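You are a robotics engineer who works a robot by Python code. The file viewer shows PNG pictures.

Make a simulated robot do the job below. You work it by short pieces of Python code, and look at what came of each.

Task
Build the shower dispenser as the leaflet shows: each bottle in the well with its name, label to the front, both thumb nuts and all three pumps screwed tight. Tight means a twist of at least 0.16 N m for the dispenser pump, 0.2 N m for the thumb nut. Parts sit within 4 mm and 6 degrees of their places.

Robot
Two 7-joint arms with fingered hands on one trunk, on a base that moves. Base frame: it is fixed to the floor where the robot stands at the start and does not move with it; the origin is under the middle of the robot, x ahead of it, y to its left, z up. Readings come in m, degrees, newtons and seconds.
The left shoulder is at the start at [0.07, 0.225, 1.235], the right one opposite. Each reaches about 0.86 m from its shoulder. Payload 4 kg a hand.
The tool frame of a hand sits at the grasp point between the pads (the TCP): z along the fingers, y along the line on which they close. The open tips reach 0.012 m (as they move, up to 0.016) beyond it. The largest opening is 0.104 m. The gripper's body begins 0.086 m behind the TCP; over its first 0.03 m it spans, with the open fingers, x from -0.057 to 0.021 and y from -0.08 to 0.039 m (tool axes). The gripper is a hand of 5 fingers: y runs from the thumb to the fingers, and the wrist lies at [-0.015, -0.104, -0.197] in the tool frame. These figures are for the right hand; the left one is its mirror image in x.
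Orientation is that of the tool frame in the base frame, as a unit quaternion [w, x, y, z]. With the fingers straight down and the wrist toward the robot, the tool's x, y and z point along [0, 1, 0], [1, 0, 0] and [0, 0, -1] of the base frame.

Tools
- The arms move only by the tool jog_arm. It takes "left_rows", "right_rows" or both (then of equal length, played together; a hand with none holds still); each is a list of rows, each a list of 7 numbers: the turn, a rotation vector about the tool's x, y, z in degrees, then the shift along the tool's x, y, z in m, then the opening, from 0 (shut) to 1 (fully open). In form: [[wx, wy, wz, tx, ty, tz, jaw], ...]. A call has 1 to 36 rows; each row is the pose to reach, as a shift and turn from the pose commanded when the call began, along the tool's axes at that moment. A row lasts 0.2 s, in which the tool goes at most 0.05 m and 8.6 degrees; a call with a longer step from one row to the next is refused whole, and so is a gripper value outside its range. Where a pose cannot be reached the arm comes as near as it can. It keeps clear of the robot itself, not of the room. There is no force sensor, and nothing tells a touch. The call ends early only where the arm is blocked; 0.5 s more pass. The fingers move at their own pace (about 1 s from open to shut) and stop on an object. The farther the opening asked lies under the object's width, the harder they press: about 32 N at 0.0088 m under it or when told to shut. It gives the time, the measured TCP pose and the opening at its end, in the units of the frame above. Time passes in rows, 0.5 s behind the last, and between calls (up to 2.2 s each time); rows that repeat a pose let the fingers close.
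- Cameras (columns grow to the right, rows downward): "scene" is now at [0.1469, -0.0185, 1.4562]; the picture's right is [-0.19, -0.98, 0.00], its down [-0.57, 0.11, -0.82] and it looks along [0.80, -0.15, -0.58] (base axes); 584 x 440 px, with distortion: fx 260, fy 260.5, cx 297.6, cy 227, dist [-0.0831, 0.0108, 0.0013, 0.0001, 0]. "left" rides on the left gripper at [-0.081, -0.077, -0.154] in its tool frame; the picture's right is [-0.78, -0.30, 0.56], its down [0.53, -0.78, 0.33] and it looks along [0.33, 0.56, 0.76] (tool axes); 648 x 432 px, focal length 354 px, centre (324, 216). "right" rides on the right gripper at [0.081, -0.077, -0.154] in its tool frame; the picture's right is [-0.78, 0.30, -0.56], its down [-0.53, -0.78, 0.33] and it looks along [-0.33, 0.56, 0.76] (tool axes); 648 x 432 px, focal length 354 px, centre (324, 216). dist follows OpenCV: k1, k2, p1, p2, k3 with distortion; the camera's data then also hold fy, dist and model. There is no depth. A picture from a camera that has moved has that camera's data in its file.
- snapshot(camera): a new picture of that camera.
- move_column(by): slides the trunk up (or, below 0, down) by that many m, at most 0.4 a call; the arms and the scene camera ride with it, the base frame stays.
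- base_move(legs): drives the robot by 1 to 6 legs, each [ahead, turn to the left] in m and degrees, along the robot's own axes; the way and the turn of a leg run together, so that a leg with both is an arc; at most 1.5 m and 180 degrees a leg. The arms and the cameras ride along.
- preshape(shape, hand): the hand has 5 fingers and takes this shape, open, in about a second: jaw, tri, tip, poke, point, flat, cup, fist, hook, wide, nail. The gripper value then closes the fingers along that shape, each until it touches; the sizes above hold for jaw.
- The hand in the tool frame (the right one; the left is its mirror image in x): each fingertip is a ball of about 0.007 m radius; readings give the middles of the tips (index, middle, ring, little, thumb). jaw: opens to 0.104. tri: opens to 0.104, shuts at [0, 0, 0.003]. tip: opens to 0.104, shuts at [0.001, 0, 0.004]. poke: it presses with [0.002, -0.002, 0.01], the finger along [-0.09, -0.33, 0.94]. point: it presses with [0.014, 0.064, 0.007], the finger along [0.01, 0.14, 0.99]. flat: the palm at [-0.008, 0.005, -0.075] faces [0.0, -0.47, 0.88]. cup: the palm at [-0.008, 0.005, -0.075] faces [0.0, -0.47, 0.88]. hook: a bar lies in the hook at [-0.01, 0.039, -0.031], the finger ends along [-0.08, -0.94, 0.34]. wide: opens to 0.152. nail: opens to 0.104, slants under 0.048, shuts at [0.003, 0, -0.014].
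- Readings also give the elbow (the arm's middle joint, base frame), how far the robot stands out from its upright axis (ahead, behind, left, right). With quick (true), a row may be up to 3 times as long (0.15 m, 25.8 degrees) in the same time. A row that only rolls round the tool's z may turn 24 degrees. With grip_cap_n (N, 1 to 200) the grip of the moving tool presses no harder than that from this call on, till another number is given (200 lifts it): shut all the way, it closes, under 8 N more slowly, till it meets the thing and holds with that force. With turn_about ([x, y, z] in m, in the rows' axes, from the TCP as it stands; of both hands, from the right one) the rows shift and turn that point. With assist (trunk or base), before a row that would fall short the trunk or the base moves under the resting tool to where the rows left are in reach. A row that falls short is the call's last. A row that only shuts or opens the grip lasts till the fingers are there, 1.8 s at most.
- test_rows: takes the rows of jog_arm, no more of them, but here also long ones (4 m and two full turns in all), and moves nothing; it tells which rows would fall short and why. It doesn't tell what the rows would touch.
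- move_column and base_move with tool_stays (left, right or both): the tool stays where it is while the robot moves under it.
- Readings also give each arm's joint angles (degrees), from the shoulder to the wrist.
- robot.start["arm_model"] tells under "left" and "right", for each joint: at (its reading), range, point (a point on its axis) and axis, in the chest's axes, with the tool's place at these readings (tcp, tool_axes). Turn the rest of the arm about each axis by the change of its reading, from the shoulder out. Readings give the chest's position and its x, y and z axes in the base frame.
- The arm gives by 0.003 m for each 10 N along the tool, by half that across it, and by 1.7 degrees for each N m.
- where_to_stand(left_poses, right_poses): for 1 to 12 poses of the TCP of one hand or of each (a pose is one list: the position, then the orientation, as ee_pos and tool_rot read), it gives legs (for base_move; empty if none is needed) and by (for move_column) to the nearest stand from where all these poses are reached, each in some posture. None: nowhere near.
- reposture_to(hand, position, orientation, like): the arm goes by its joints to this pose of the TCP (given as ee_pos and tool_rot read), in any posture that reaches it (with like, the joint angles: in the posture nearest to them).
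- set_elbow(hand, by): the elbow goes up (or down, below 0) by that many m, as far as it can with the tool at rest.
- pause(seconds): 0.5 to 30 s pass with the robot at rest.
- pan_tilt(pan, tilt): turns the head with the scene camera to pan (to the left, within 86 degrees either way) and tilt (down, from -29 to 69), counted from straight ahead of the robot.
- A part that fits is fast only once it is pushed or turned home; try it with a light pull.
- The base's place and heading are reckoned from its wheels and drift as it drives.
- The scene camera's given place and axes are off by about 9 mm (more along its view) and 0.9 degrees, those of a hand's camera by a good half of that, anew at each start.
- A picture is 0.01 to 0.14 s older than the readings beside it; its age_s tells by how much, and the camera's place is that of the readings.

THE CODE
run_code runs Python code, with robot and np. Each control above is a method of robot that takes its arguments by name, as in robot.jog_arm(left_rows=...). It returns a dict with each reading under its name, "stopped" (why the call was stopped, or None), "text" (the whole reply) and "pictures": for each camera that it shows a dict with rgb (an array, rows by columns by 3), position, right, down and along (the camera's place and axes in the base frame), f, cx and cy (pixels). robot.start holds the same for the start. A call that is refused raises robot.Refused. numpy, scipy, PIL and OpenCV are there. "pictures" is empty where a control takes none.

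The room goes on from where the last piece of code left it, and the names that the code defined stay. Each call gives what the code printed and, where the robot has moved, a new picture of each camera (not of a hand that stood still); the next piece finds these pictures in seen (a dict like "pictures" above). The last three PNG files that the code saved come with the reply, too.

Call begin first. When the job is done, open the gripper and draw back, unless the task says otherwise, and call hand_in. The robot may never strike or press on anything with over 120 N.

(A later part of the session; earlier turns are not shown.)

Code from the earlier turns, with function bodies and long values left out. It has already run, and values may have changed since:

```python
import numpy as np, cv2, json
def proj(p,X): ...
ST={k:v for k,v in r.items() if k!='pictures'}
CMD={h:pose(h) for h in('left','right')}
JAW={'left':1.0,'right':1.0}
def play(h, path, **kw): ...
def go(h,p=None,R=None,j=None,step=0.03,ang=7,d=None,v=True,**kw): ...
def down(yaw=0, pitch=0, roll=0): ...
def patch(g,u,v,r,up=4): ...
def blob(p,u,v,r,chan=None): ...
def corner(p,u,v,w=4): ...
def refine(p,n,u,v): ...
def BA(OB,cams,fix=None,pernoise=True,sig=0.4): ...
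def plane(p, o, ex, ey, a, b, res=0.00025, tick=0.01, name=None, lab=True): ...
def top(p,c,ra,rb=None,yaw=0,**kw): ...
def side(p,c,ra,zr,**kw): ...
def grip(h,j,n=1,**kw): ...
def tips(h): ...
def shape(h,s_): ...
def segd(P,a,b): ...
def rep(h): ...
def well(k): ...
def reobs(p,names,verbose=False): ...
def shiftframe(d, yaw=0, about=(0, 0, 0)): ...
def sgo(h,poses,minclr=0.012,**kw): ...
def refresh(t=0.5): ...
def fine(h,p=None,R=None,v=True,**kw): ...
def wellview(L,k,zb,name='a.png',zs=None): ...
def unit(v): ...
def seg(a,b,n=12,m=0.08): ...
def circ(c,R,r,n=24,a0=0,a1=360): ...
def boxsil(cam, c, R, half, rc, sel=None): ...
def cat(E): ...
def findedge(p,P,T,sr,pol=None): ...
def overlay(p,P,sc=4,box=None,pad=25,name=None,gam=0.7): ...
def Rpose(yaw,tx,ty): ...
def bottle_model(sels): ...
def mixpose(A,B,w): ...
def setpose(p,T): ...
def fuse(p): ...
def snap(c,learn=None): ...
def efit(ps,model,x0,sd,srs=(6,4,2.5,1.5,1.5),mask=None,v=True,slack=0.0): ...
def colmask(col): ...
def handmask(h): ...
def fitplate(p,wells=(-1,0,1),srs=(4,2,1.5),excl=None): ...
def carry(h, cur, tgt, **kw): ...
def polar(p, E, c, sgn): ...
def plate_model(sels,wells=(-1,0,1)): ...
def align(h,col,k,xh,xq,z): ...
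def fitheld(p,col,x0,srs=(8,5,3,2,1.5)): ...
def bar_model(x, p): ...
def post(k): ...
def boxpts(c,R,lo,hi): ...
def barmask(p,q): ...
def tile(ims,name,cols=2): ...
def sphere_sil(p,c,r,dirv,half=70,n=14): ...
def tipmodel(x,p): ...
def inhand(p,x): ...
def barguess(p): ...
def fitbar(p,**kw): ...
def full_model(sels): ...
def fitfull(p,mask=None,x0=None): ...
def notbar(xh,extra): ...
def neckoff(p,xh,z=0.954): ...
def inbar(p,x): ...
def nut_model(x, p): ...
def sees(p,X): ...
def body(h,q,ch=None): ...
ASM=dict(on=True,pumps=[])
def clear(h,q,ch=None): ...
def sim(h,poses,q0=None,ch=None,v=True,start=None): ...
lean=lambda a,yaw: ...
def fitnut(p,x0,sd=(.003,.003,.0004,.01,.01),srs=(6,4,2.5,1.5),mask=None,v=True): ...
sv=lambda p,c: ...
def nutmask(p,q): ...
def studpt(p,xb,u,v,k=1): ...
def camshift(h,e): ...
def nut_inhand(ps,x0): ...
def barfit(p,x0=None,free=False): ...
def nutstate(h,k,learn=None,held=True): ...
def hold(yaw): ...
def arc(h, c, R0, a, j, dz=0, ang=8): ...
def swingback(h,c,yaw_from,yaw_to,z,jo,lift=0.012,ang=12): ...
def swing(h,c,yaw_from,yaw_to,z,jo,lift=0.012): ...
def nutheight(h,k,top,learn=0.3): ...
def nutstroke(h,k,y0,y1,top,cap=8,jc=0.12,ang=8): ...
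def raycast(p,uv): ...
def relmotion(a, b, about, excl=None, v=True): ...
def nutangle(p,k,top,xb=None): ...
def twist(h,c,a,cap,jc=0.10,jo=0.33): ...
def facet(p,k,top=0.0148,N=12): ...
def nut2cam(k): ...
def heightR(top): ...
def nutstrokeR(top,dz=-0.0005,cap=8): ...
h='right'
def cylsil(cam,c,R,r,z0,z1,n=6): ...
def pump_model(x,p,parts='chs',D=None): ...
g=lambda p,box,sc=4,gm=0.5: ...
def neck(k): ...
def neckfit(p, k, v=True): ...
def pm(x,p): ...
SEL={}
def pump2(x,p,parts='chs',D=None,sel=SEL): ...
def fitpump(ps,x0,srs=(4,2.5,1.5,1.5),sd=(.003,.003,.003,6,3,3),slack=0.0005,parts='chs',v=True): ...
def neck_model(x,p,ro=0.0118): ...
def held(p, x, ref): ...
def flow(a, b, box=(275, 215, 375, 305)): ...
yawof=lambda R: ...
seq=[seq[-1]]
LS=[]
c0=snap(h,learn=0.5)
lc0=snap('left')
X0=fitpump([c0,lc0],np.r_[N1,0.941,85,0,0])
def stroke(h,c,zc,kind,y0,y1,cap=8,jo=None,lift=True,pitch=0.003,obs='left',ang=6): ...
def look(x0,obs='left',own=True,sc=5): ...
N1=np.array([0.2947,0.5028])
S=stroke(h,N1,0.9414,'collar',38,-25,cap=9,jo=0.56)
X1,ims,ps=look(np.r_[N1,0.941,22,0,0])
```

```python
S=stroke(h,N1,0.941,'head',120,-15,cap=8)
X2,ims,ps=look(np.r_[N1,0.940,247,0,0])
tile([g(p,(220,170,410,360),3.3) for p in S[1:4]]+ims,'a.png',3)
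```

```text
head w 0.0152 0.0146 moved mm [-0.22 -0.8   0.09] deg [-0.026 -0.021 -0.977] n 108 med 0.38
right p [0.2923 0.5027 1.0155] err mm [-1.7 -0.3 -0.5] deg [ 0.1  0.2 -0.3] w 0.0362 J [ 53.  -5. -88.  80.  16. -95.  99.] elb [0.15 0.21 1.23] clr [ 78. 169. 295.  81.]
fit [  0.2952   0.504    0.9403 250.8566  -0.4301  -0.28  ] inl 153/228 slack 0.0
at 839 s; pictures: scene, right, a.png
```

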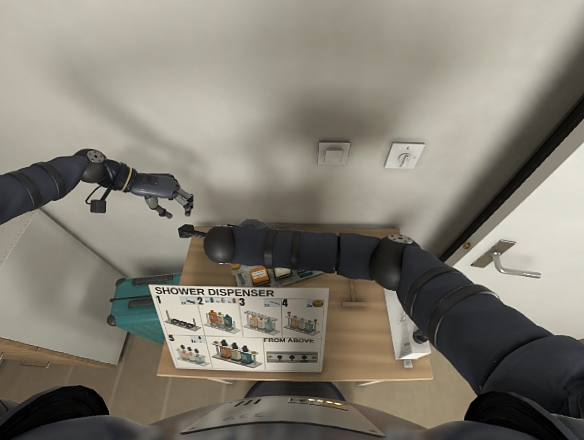

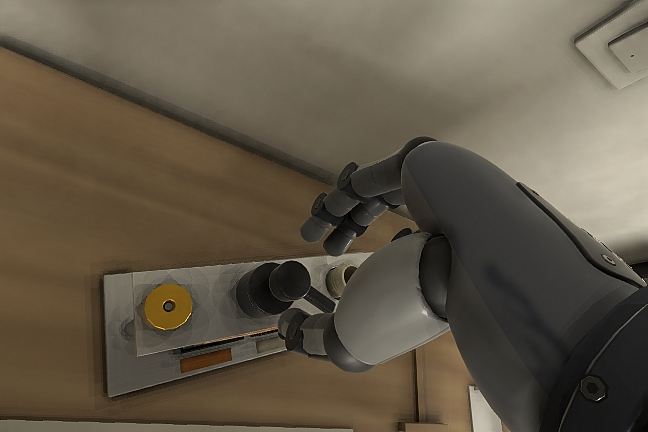

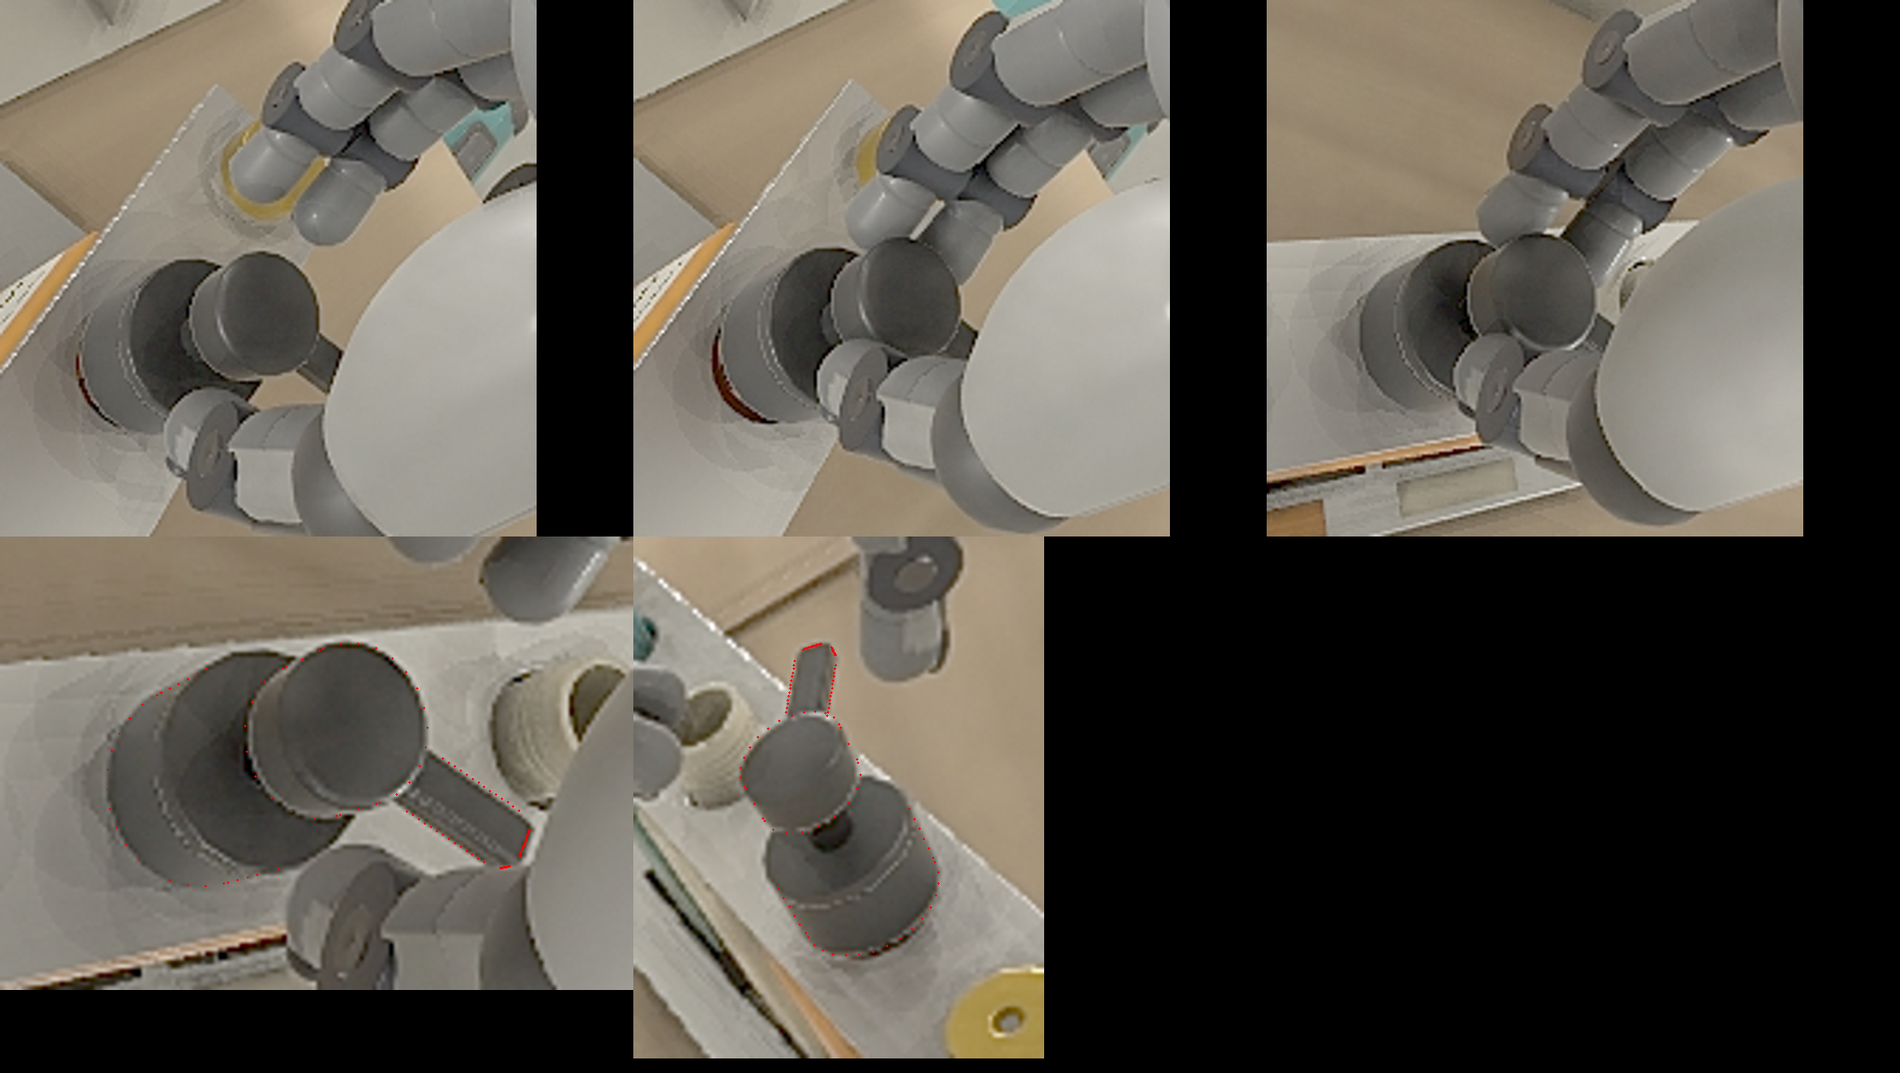

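```python
def regrip(h,c,zc,kind,y0,cap=9,jo=None):
    c=np.array(c[:2]); z=zc+(0.0195 if kind=='collar' else 0.0494); jo=jo or (0.46 if kind=='collar' else 0.36); zh=zc+0.075
    pc=lambda y,zz: np.r_[c-0.0003*np.array([np.cos(np.radians(y)),np.sin(np.radians(y))]),zz]
    yc=yawof(CMD[h][1]); grip(h,jo)
    n=max(1,int(np.ceil(abs(y0-yc)/60)))
    sgo(h,[(pc(yc+(y0-yc)*i/n,zh),down(yc+(y0-yc)*i/n)) for i in range(1,n+1)],ang=8,v=False,minclr=0.008)
    p0=snap(h,learn=0.3)
    sgo(h,[(pc(y0,z),down(y0))],step=0.012,v=False,minclr=0.008)
    p1=snap(h); grip(h,0.08,n=3,grip_cap_n=cap); p2=snap(h); rep(h)
    return p0,p1,p2
def turn(h,c,a,sp,zc,pitch=0.003,ang=5):
    # turn by a; sp = spout angle before; returns picture and measured spout angle
    play(h,arc(h,c,CMD[h][1],a,JAW[h],dz=pitch*a/360,ang=ang)); p=snap(h); best=None
    for f in(1,0.66,0.33,0):
        SEL.pop(p['id'],None)
        x=fitpump([p],np.r_[p['T'][0][:2],p['T'][0][2]-0.0195,sp+a*f,0,0],sd=(.002,.002,.0005,6,1,1),v=False)
        P,T=pump2(x,p,'s'); q,n,ok=findedge(p,P,T,1.5); sc=(ok&(abs(((proj(p,P)-q)*n).sum(1))<0.8)).sum()
        if best is None or sc>best[0]: best=(sc,x)
    x=best[1]; print('hand yaw %.1f spout %.1f rel %.1f'%(yawof(p['T'][1]),x[3],x[3]-yawof(p['T'][1])),'score',best[0],'w',ST[h+'_width'],'xyz',x[:3].round(4))
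    return p,x
S=regrip(h,N1,0.940,'collar',125)
seq=[S[2]]; sp=251
for a in(-25,-20,-20):
    p,x=turn(h,N1,a,sp,0.94); sp=x[3]; seq.append(p)
tile([g(p,(200,170,410,380),3) for p in [S[1]]+seq],'a.png',3)
```

```text
right p [0.2924 0.5015 0.9587] err mm [-2.4 -1.1 -0.8] deg [0.1 0.1 0.1] w 0.0264 J [ 61.  -6. -92.  40. 110. -64. -91.] elb [0.17 0.21 1.27] clr [ 93. 113. 289.  36.]
hand yaw 99.9 spout 226.6 rel 126.8 score 52 w 0.026 xyz [0.2953 0.5035 0.9387]
hand yaw 80.0 spout 207.0 rel 127.1 score 54 w 0.0259 xyz [0.2955 0.504  0.9388]
hand yaw 59.8 spout 187.4 rel 127.6 score 54 w 0.0252 xyz [0.295  0.5032 0.9392]
at 852 s; pictures: scene, right, a.png
```

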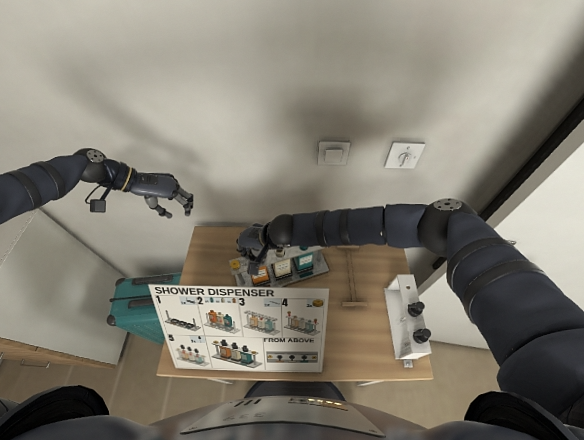

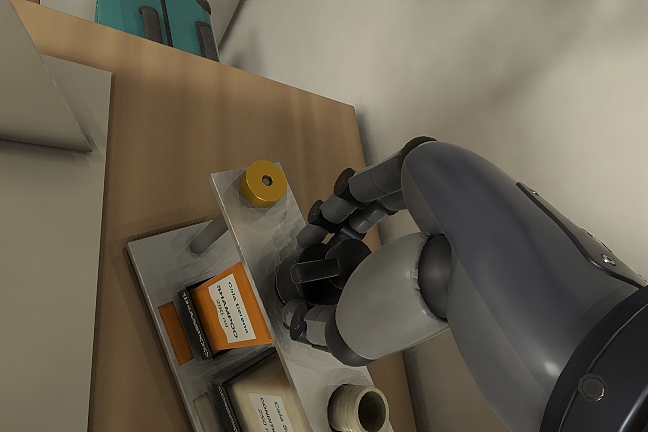

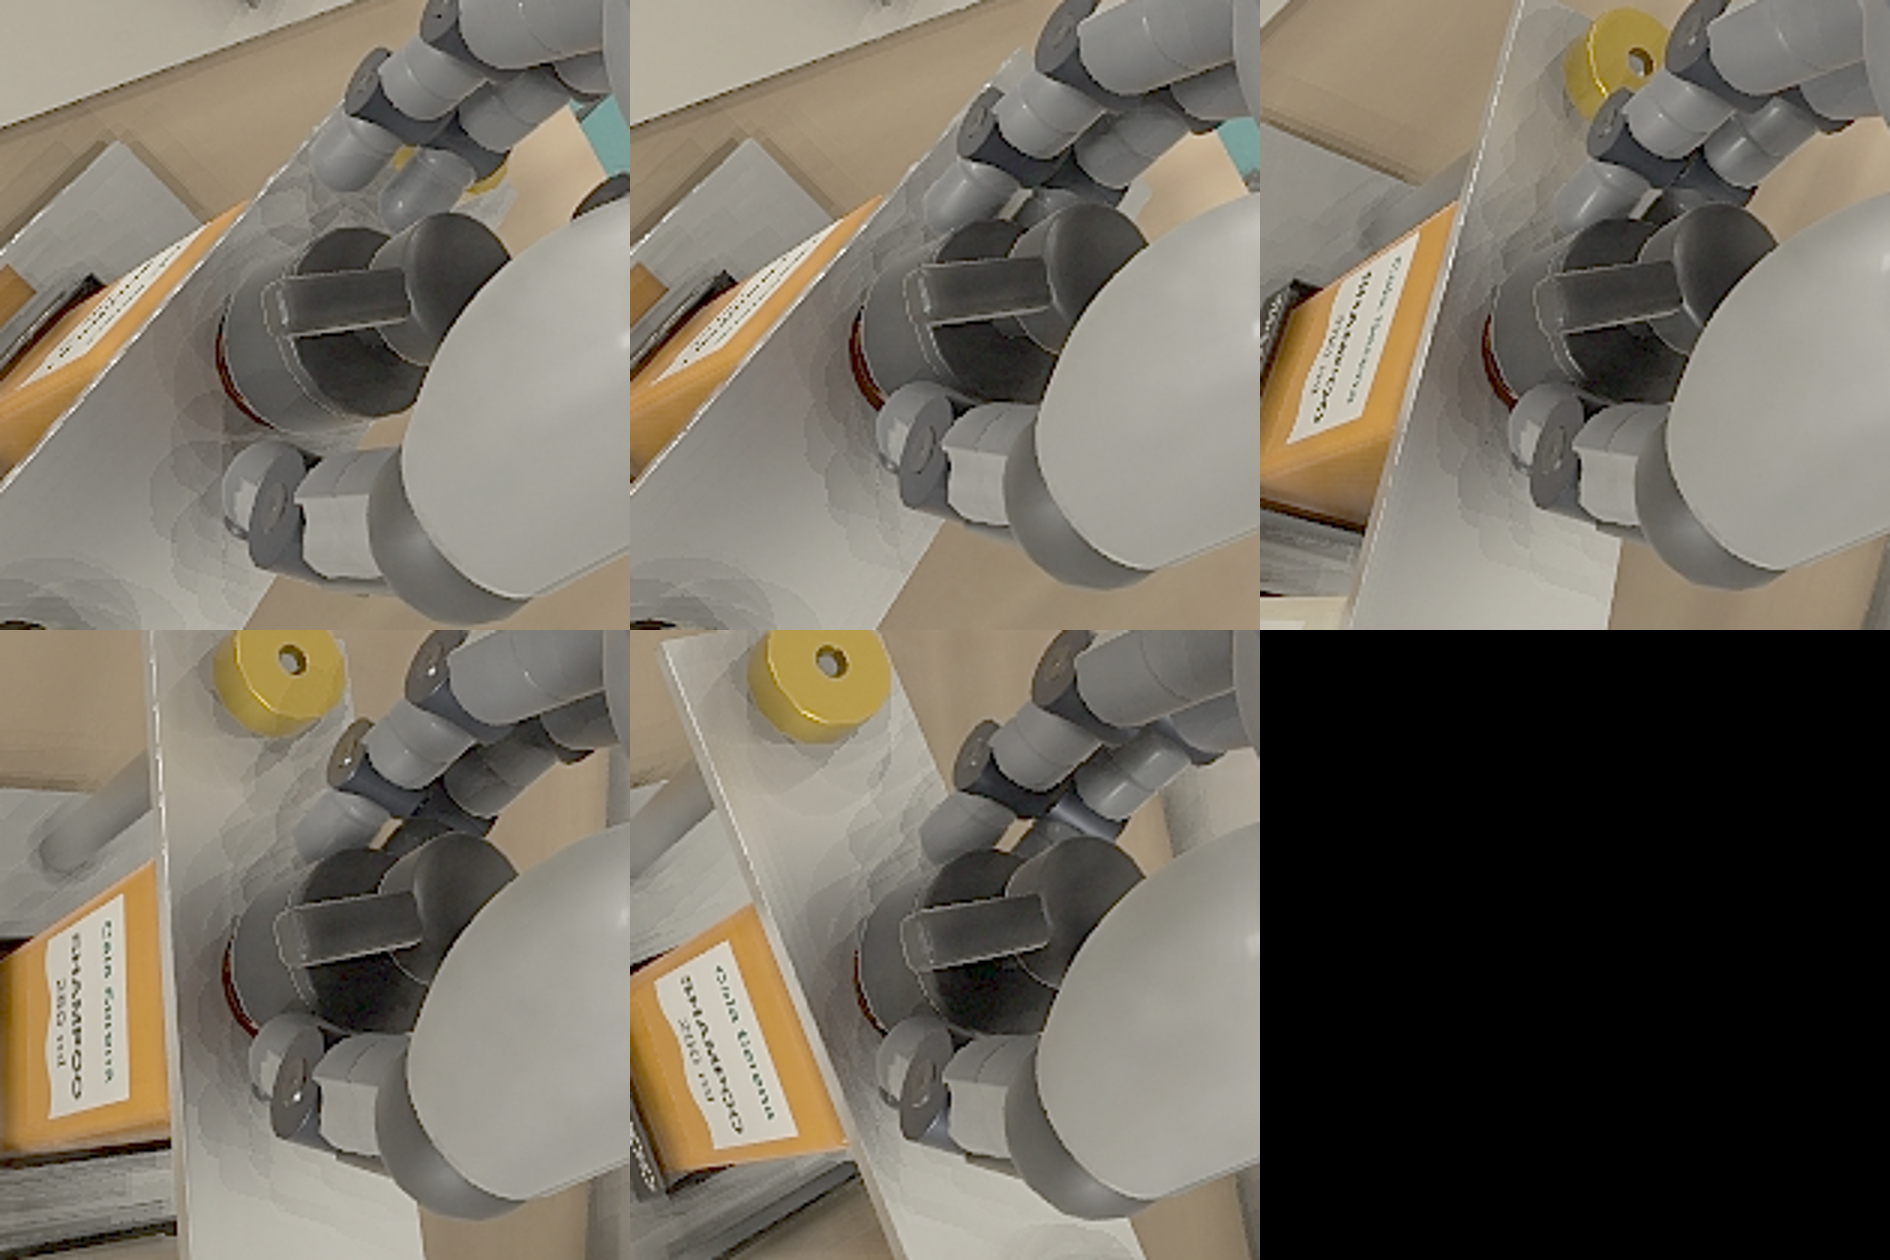

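```python
def run(h,c,sp,zc,yend,stepa=20,tol=6):
    seq=[]; rel0=sp-yawof(CMD[h][1])
    while yawof(CMD[h][1])>yend+1:
        a=max(-stepa,yend-yawof(CMD[h][1])); p,x=turn(h,c,a,sp,zc); seq.append(p)
        slip=(x[3]-sp)-a; sp=x[3]
        if slip>tol: print('SLIP',slip); break
    return seq,sp
seq,sp=run(h,N1,sp,0.939,-20)
l=snap('left')
tile([g(p,(200,170,410,380),3) for p in seq]+[g(l,(360,0,570,210),3)],'a.png',3)
```

```text
hand yaw 39.7 spout 167.9 rel 128.2 score 54 w 0.0253 xyz [0.2948 0.5032 0.9388]
hand yaw 20.0 spout 148.4 rel 128.4 score 55 w 0.0253 xyz [0.2957 0.5027 0.9381]
hand yaw -0.1 spout 129.0 rel 129.2 score 52 w 0.0248 xyz [0.2951 0.5027 0.9379]
hand yaw -20.1 spout 109.5 rel 129.6 score 48 w 0.0243 xyz [0.2961 0.5018 0.9381]
at 857 s; pictures: scene, right, a.png
```

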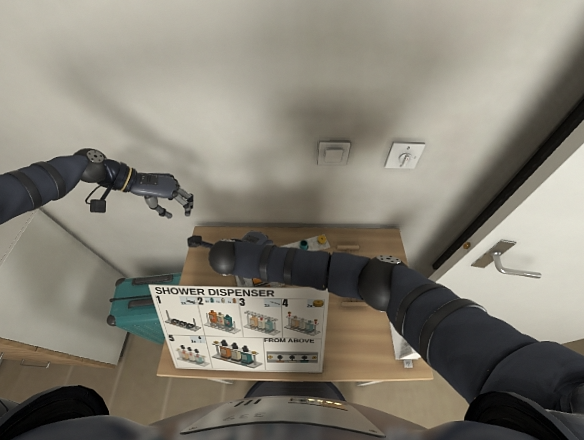

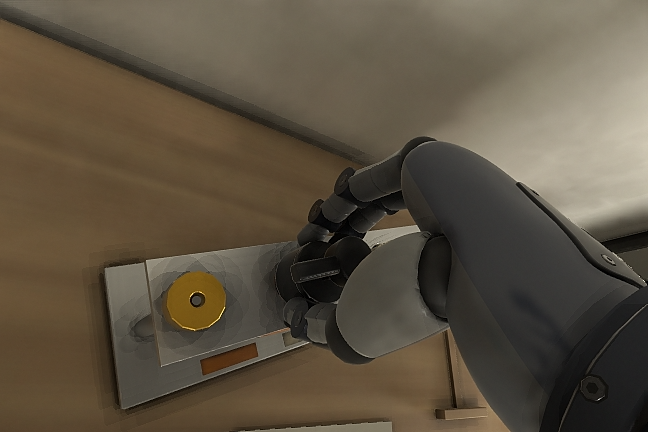

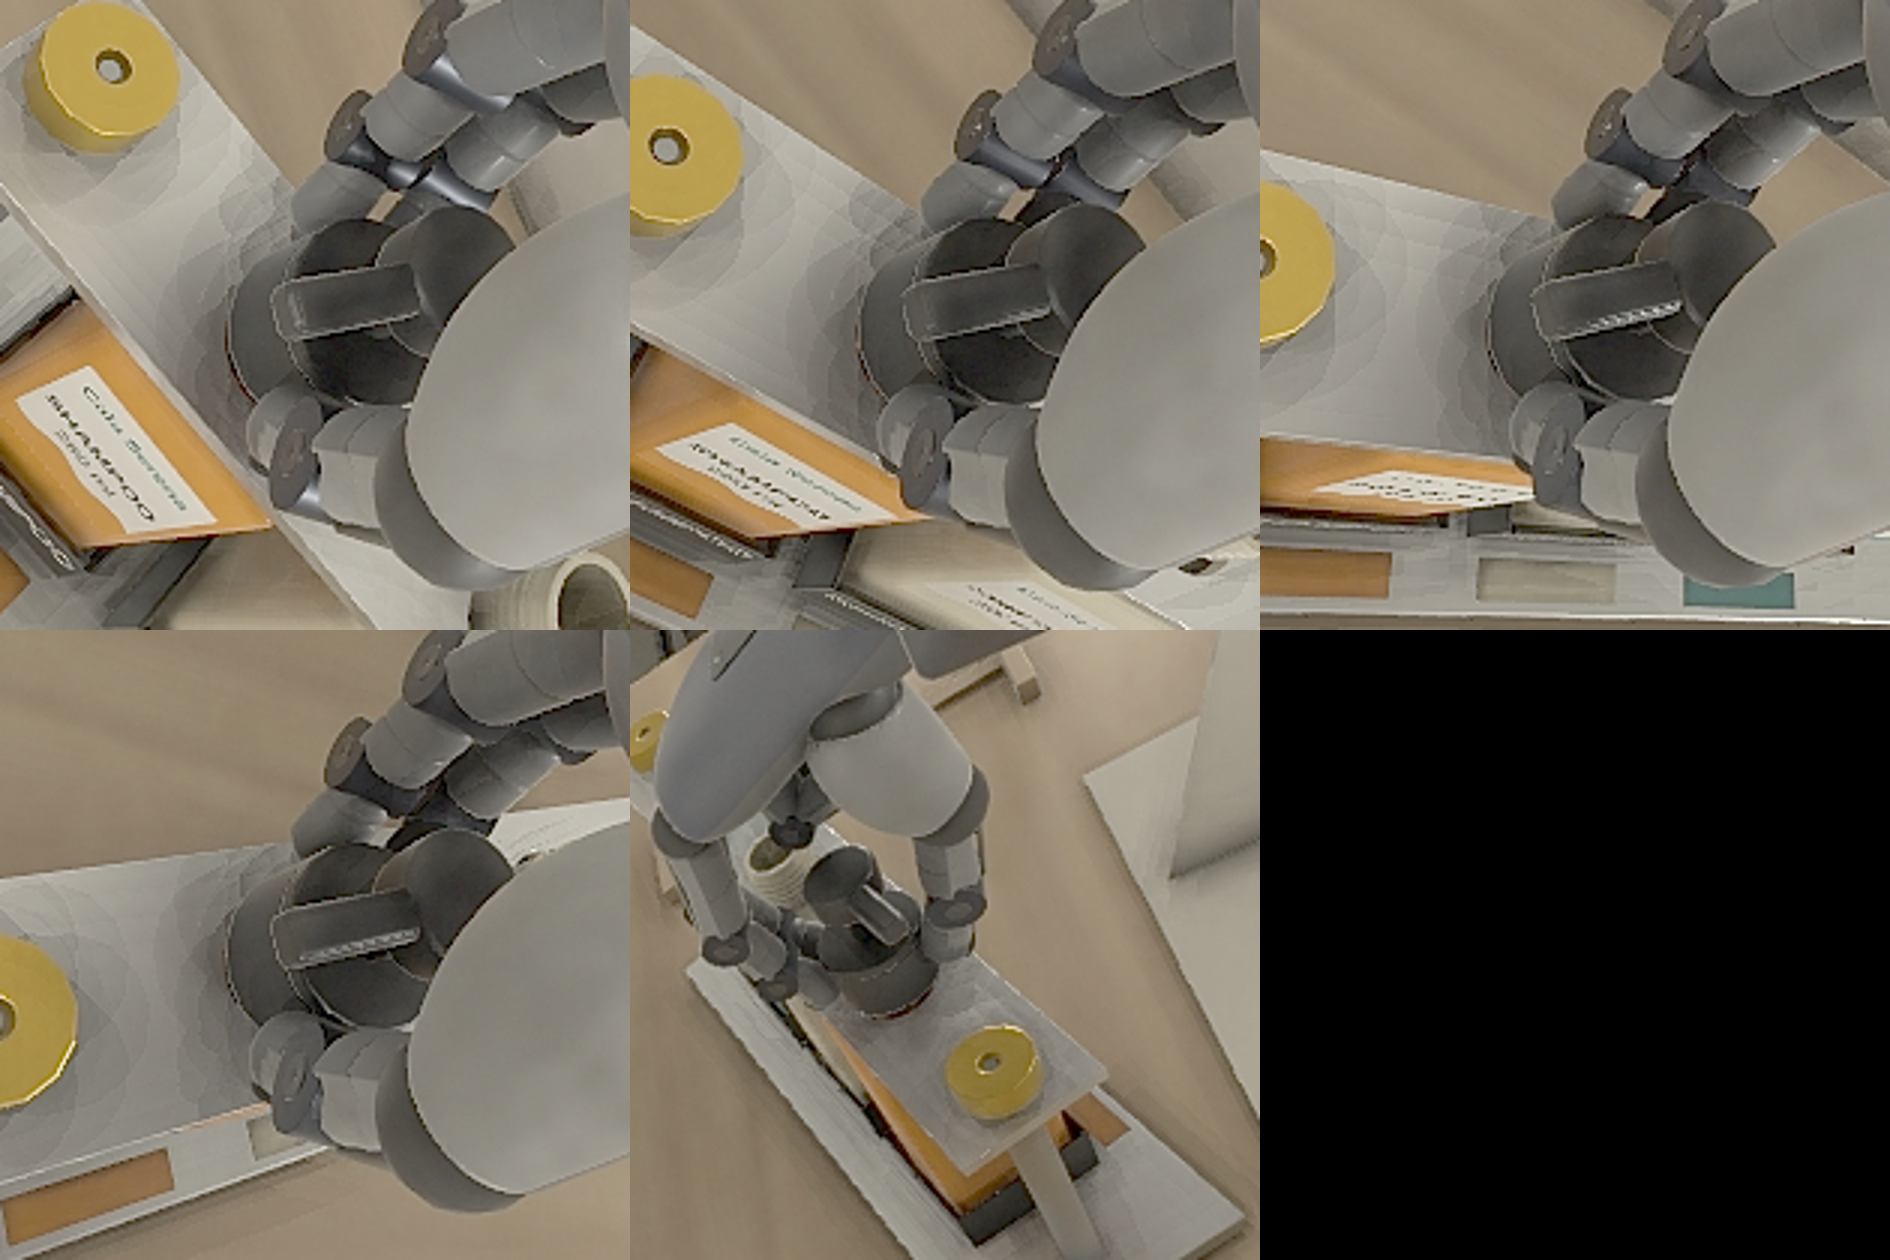

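```python
def backswing(h,c,y,z,jo=0.42,cap=9):
    grip(h,jo,n=2); yc=yawof(CMD[h][1]); n=int(np.ceil(abs(y-yc)/8))
    pc=lambda y,zz: np.r_[np.array(c[:2])-0.0003*np.array([np.cos(np.radians(y)),np.sin(np.radians(y))]),zz]
    play(h,[(pc(yc+(y-yc)*i/n,z),down(yc+(y-yc)*i/n),jo) for i in range(1,n+1)])
    p=snap(h,learn=0.3); go(h,pc(y,z),down(y),v=False); grip(h,0.08,n=3,grip_cap_n=cap); return p
p=backswing(h,N1,65,0.958)
seq,sp=run(h,N1,sp,0.938,-25,stepa=30)
l=snap('left')
tile([g(p,(200,170,410,380),3) for p in [p]+seq]+[g(l,(360,0,570,210),3)],'a.png',3)
```

```text
hand yaw 35.0 spout 83.2 rel 48.1 score 40 w 0.028 xyz [0.2939 0.5025 0.9383]
hand yaw 5.2 spout 57.0 rel 51.7 score 34 w 0.0268 xyz [0.294  0.5029 0.9378]
hand yaw -24.8 spout 25.3 rel 50.2 score 36 w 0.0265 xyz [0.2955 0.5027 0.9369]
at 868 s; pictures: scene, right, a.png
```

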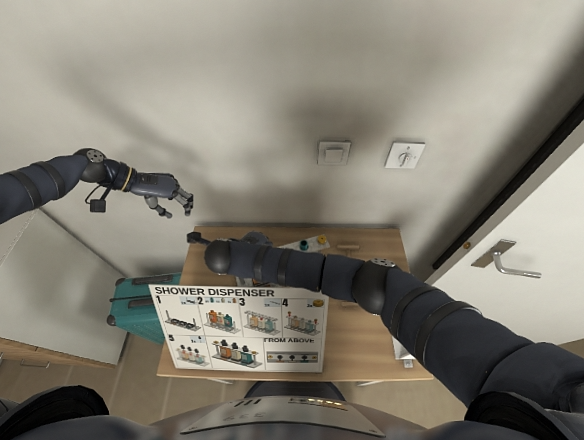

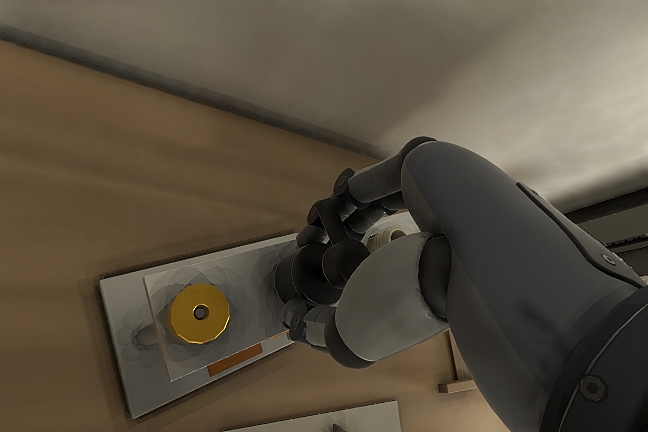

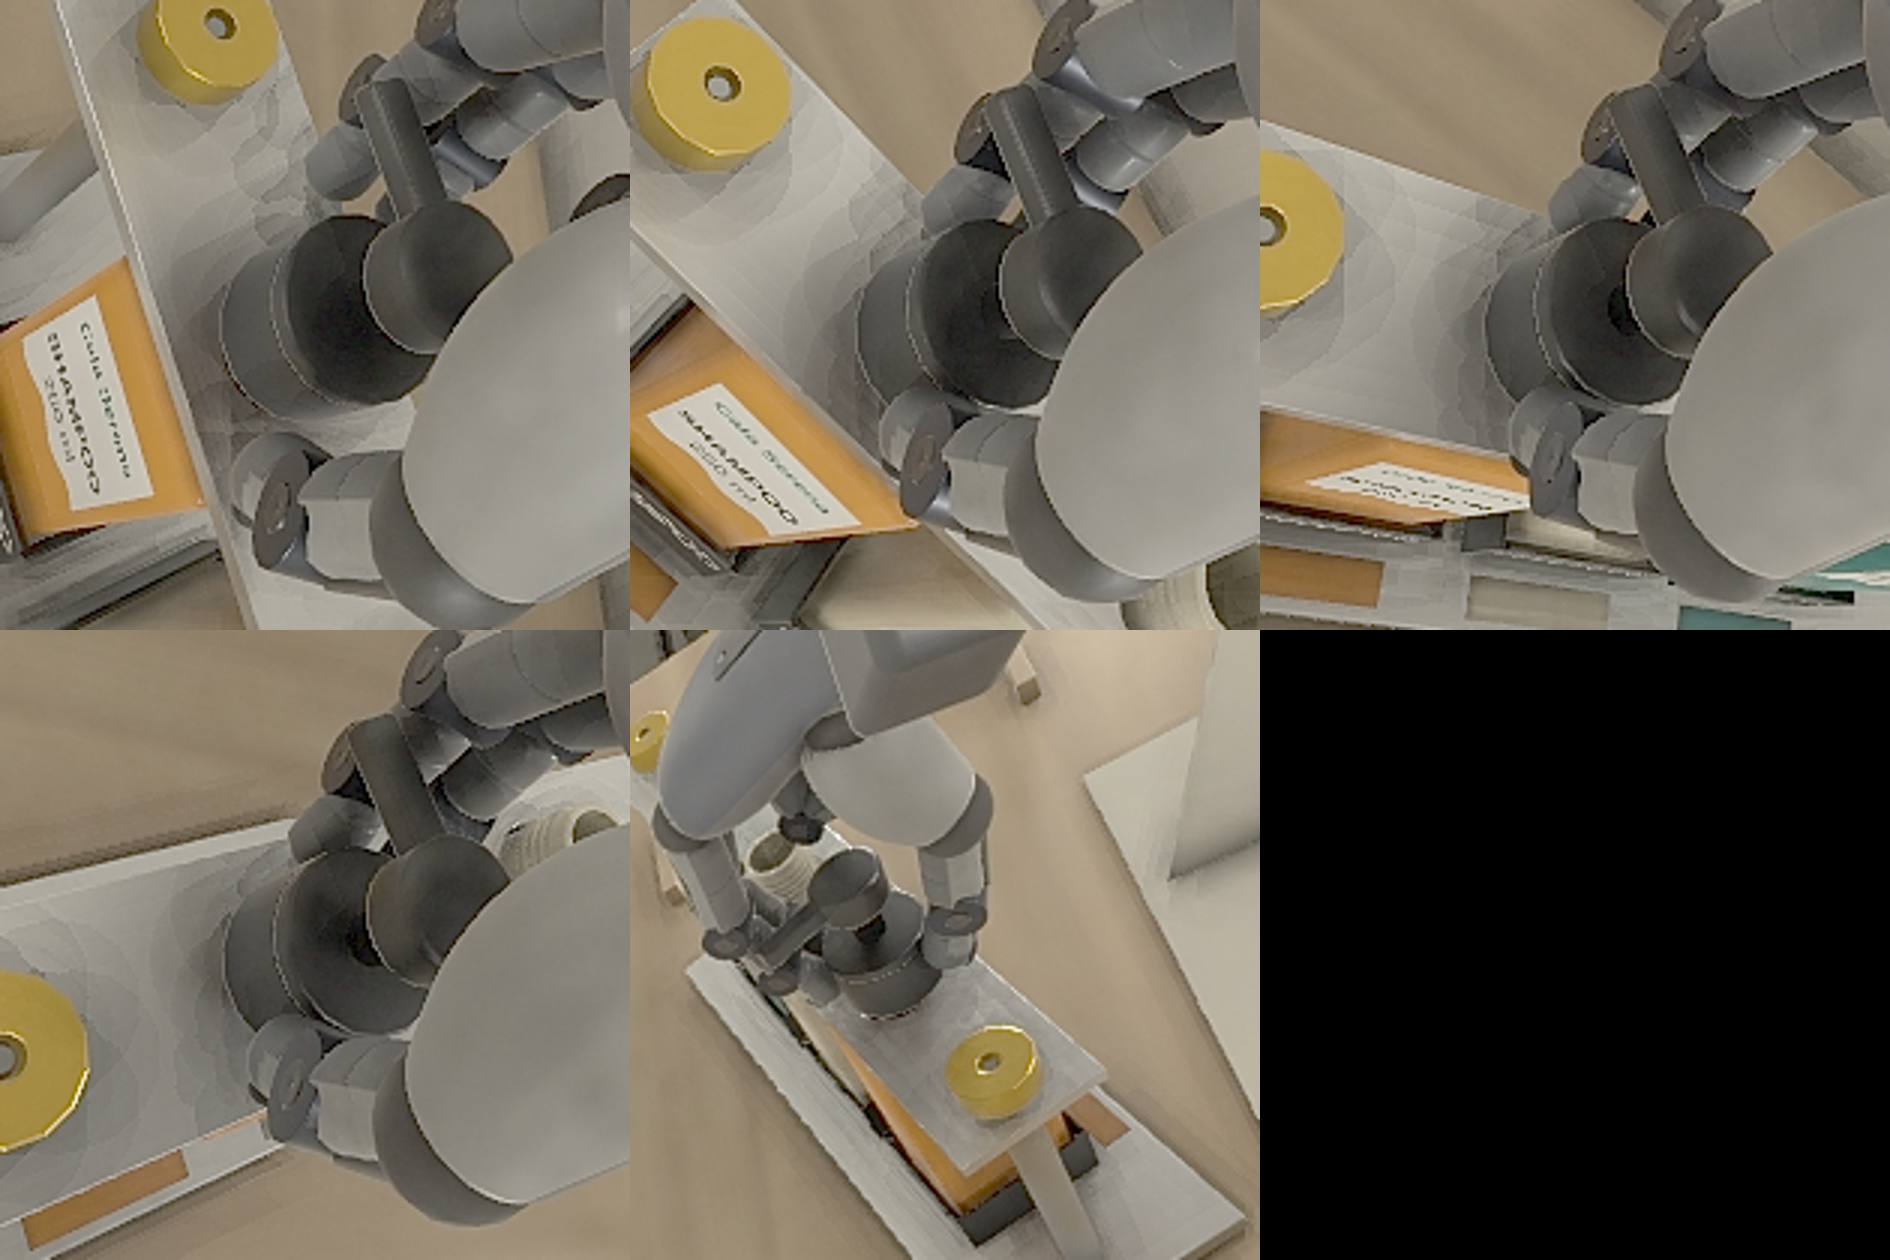

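```python
grip(h,0.56,n=2); go(h,d=[0,0,0.056],step=0.014,v=False)
X3,ims,ps=look(np.r_[N1,0.937,25,0,0])
S=regrip(h,N1,X3[2]-0.0005,'head',128,cap=8)
def spoutangle(ps,c,zc,lo,hi,step=2):
    # brute-force search of the spout direction by edge support
    best=[]
    for a in np.arange(lo,hi,step):
        sc=0
        for p in ps:
            P,T=pump2([c[0],c[1],zc,a,0,0],p,'s',sel={}); q,n,ok=findedge(p,P,T,1.5); ok&=handmask(p['cam'])(p,q)
            sc+=(ok*np.exp(-0.5*((((proj(p,P)-q)*n).sum(1))/0.8)**2)).sum()
        best.append((sc,a))
    return max(best)
seq=[S[2]]; LS=[snap('left')]
for i in range(2):
    play(h,arc(h,N1,CMD[h][1],-20,JAW[h],dz=-0.00017,ang=5)); seq.append(snap(h)); LS.append(snap('left')); print(ST['right_width'],tips(h)[[0,1,4]].ravel())
tile([g(p,(230,190,400,360),3.6) for p in seq]+[g(l,(360,0,530,170),3.6) for l in LS],'a.png',3)
```

```text
fit [ 0.2959  0.5039  0.9391 22.5522 -1.1301  0.1901] inl 198/228 slack 0.4
right p [0.2955 0.5007 0.9886] err mm [ 0.6 -1.8  0.6] deg [-0.4  0.1  0.1] w 0.0186 J [ 64.  -5. -92.  44. 110. -67. -89.] elb [0.18 0.21 1.29] clr [ 91. 107. 279.  59.]
0.0178 [ 0.0078  0.0146  0.0045 -0.0074  0.0163  0.0035 -0.0003 -0.0163  0.0031]
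0.0179 [ 0.0078  0.0146  0.0045 -0.0083  0.0156  0.0043 -0.0003 -0.0163  0.0031]
at 885 s; pictures: scene, right, a.png
```

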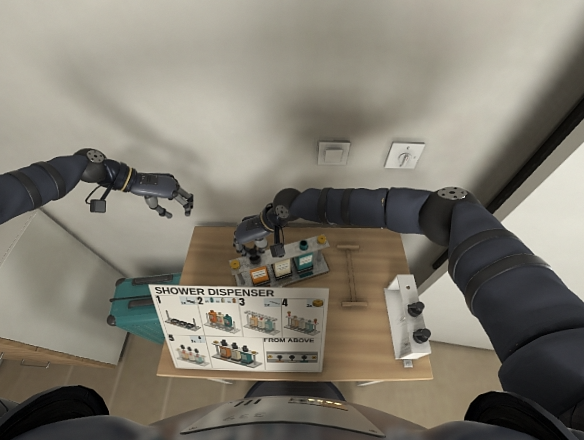

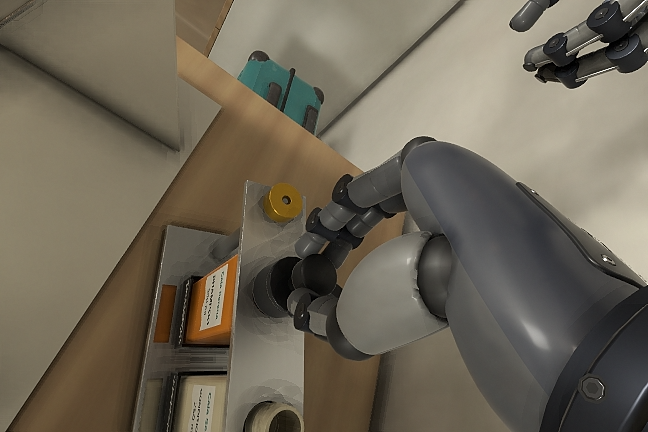

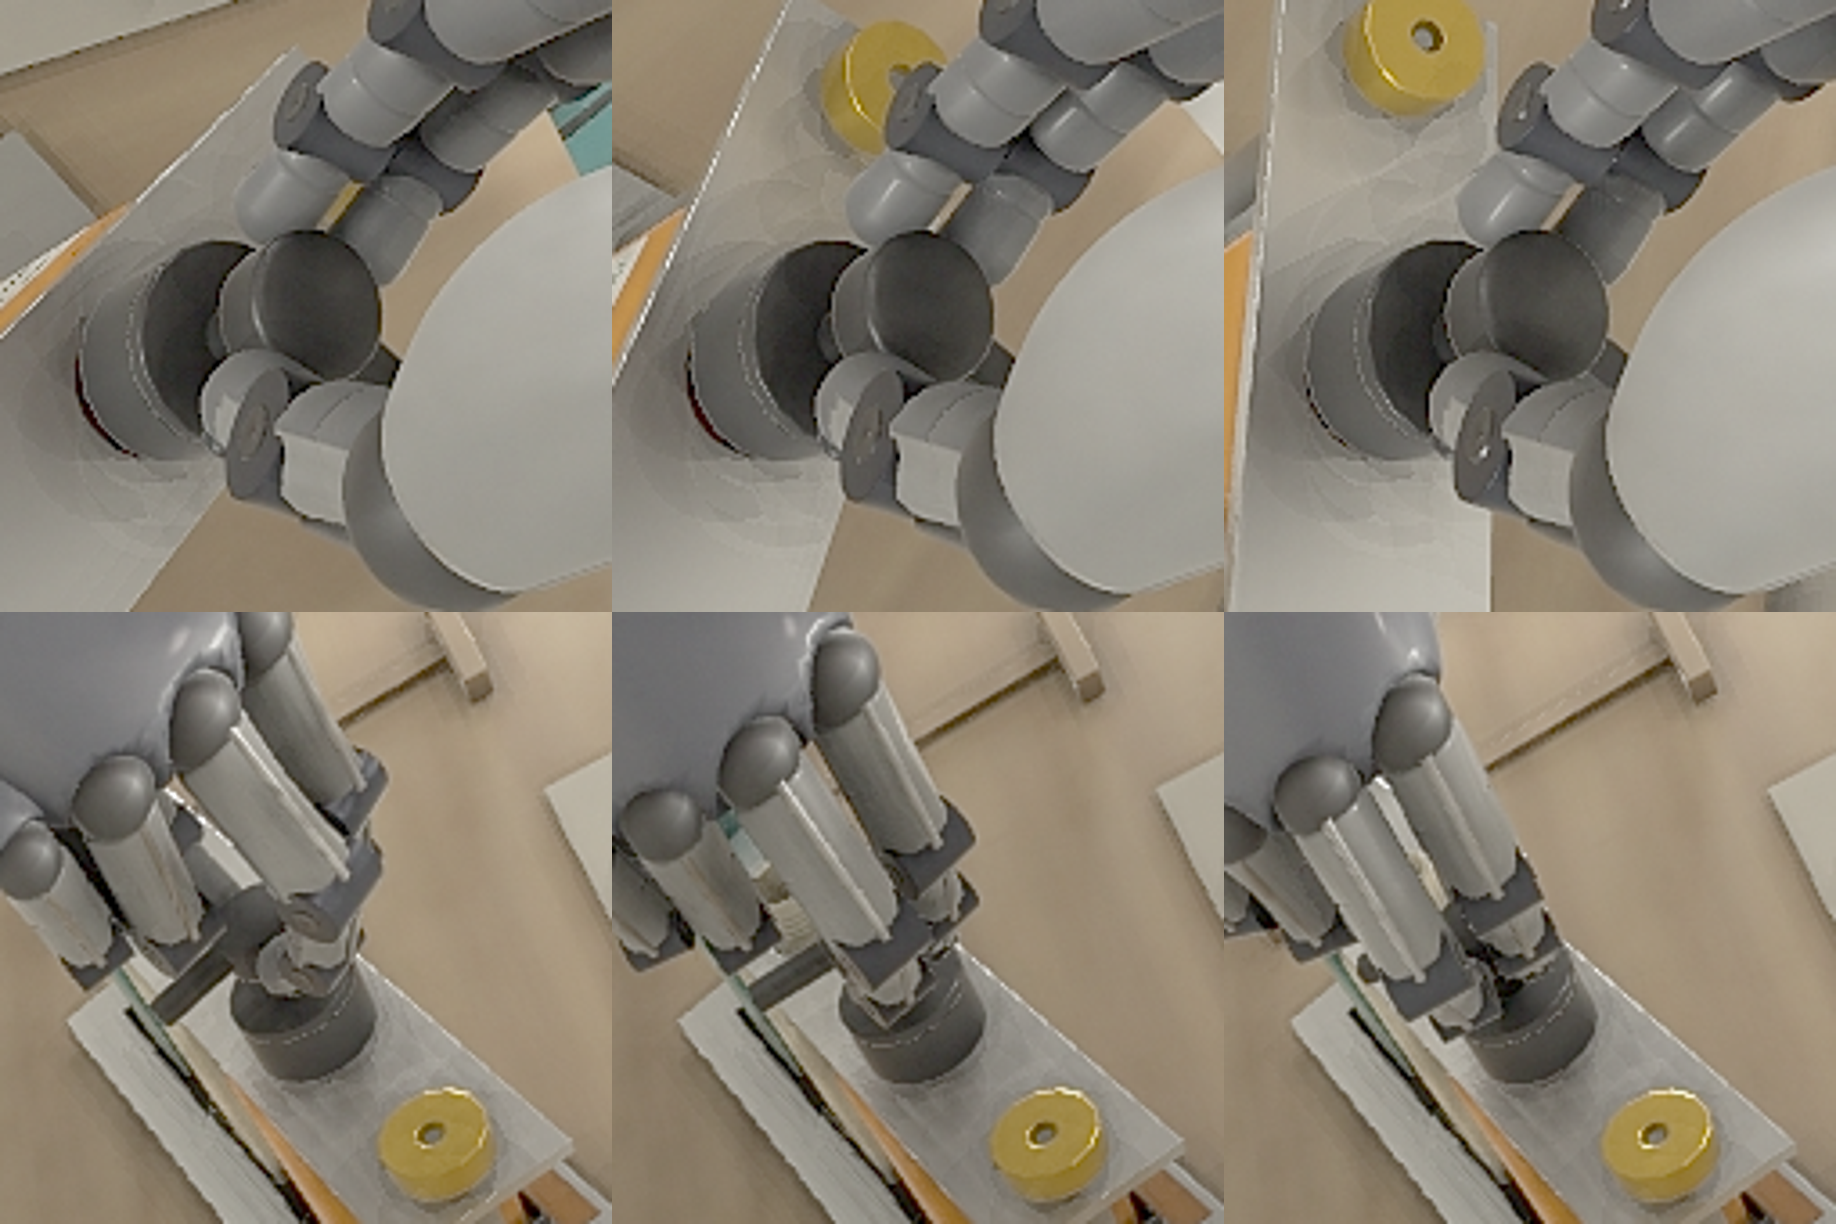

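```python
def darkrow(p):
    # row at which the spout's root begins in the gap between head and thumb ball
    col=p['rgb'][268:300,338:340].astype(float).mean((1,2)); ref=col[:4].mean()
    k=np.argmax(col<0.6*ref); return 268+k,round(ref)
print([darkrow(p) for p in seq])
def runhead(h,c,yend,r0,stepa=20):
    seq=[]
    while yawof(CMD[h][1])>yend+1:
        a=max(-stepa,yend-yawof(CMD[h][1])); play(h,arc(h,c,CMD[h][1],a,JAW[h],dz=0.003*a/360,ang=5)); p=snap(h); seq.append(p); d=darkrow(p); print(round(yawof(CMD[h][1])),d,ST[h+'_width'])
        if d[0]<r0-5: print('SLIP?'); break
    return seq
seq=runhead(h,N1,-15,darkrow(seq[-1])[0])
l=snap('left')
tile([g(p,(230,190,400,360),3.6) for p in seq[-5:]]+[g(l,(360,0,530,170),3.6)],'a.png',3)
```

```text
[(np.int64(288), 76), (np.int64(287), 71), (np.int64(286), 75)]
68 (np.int64(288), 69) 0.0177
48 (np.int64(287), 68) 0.0189
28 (np.int64(287), 68) 0.0188
8 (np.int64(286), 71) 0.0188
-12 (np.int64(285), 82) 0.0187
-15 (np.int64(285), 80) 0.0187
at 891 s; pictures: scene, right, a.png
```

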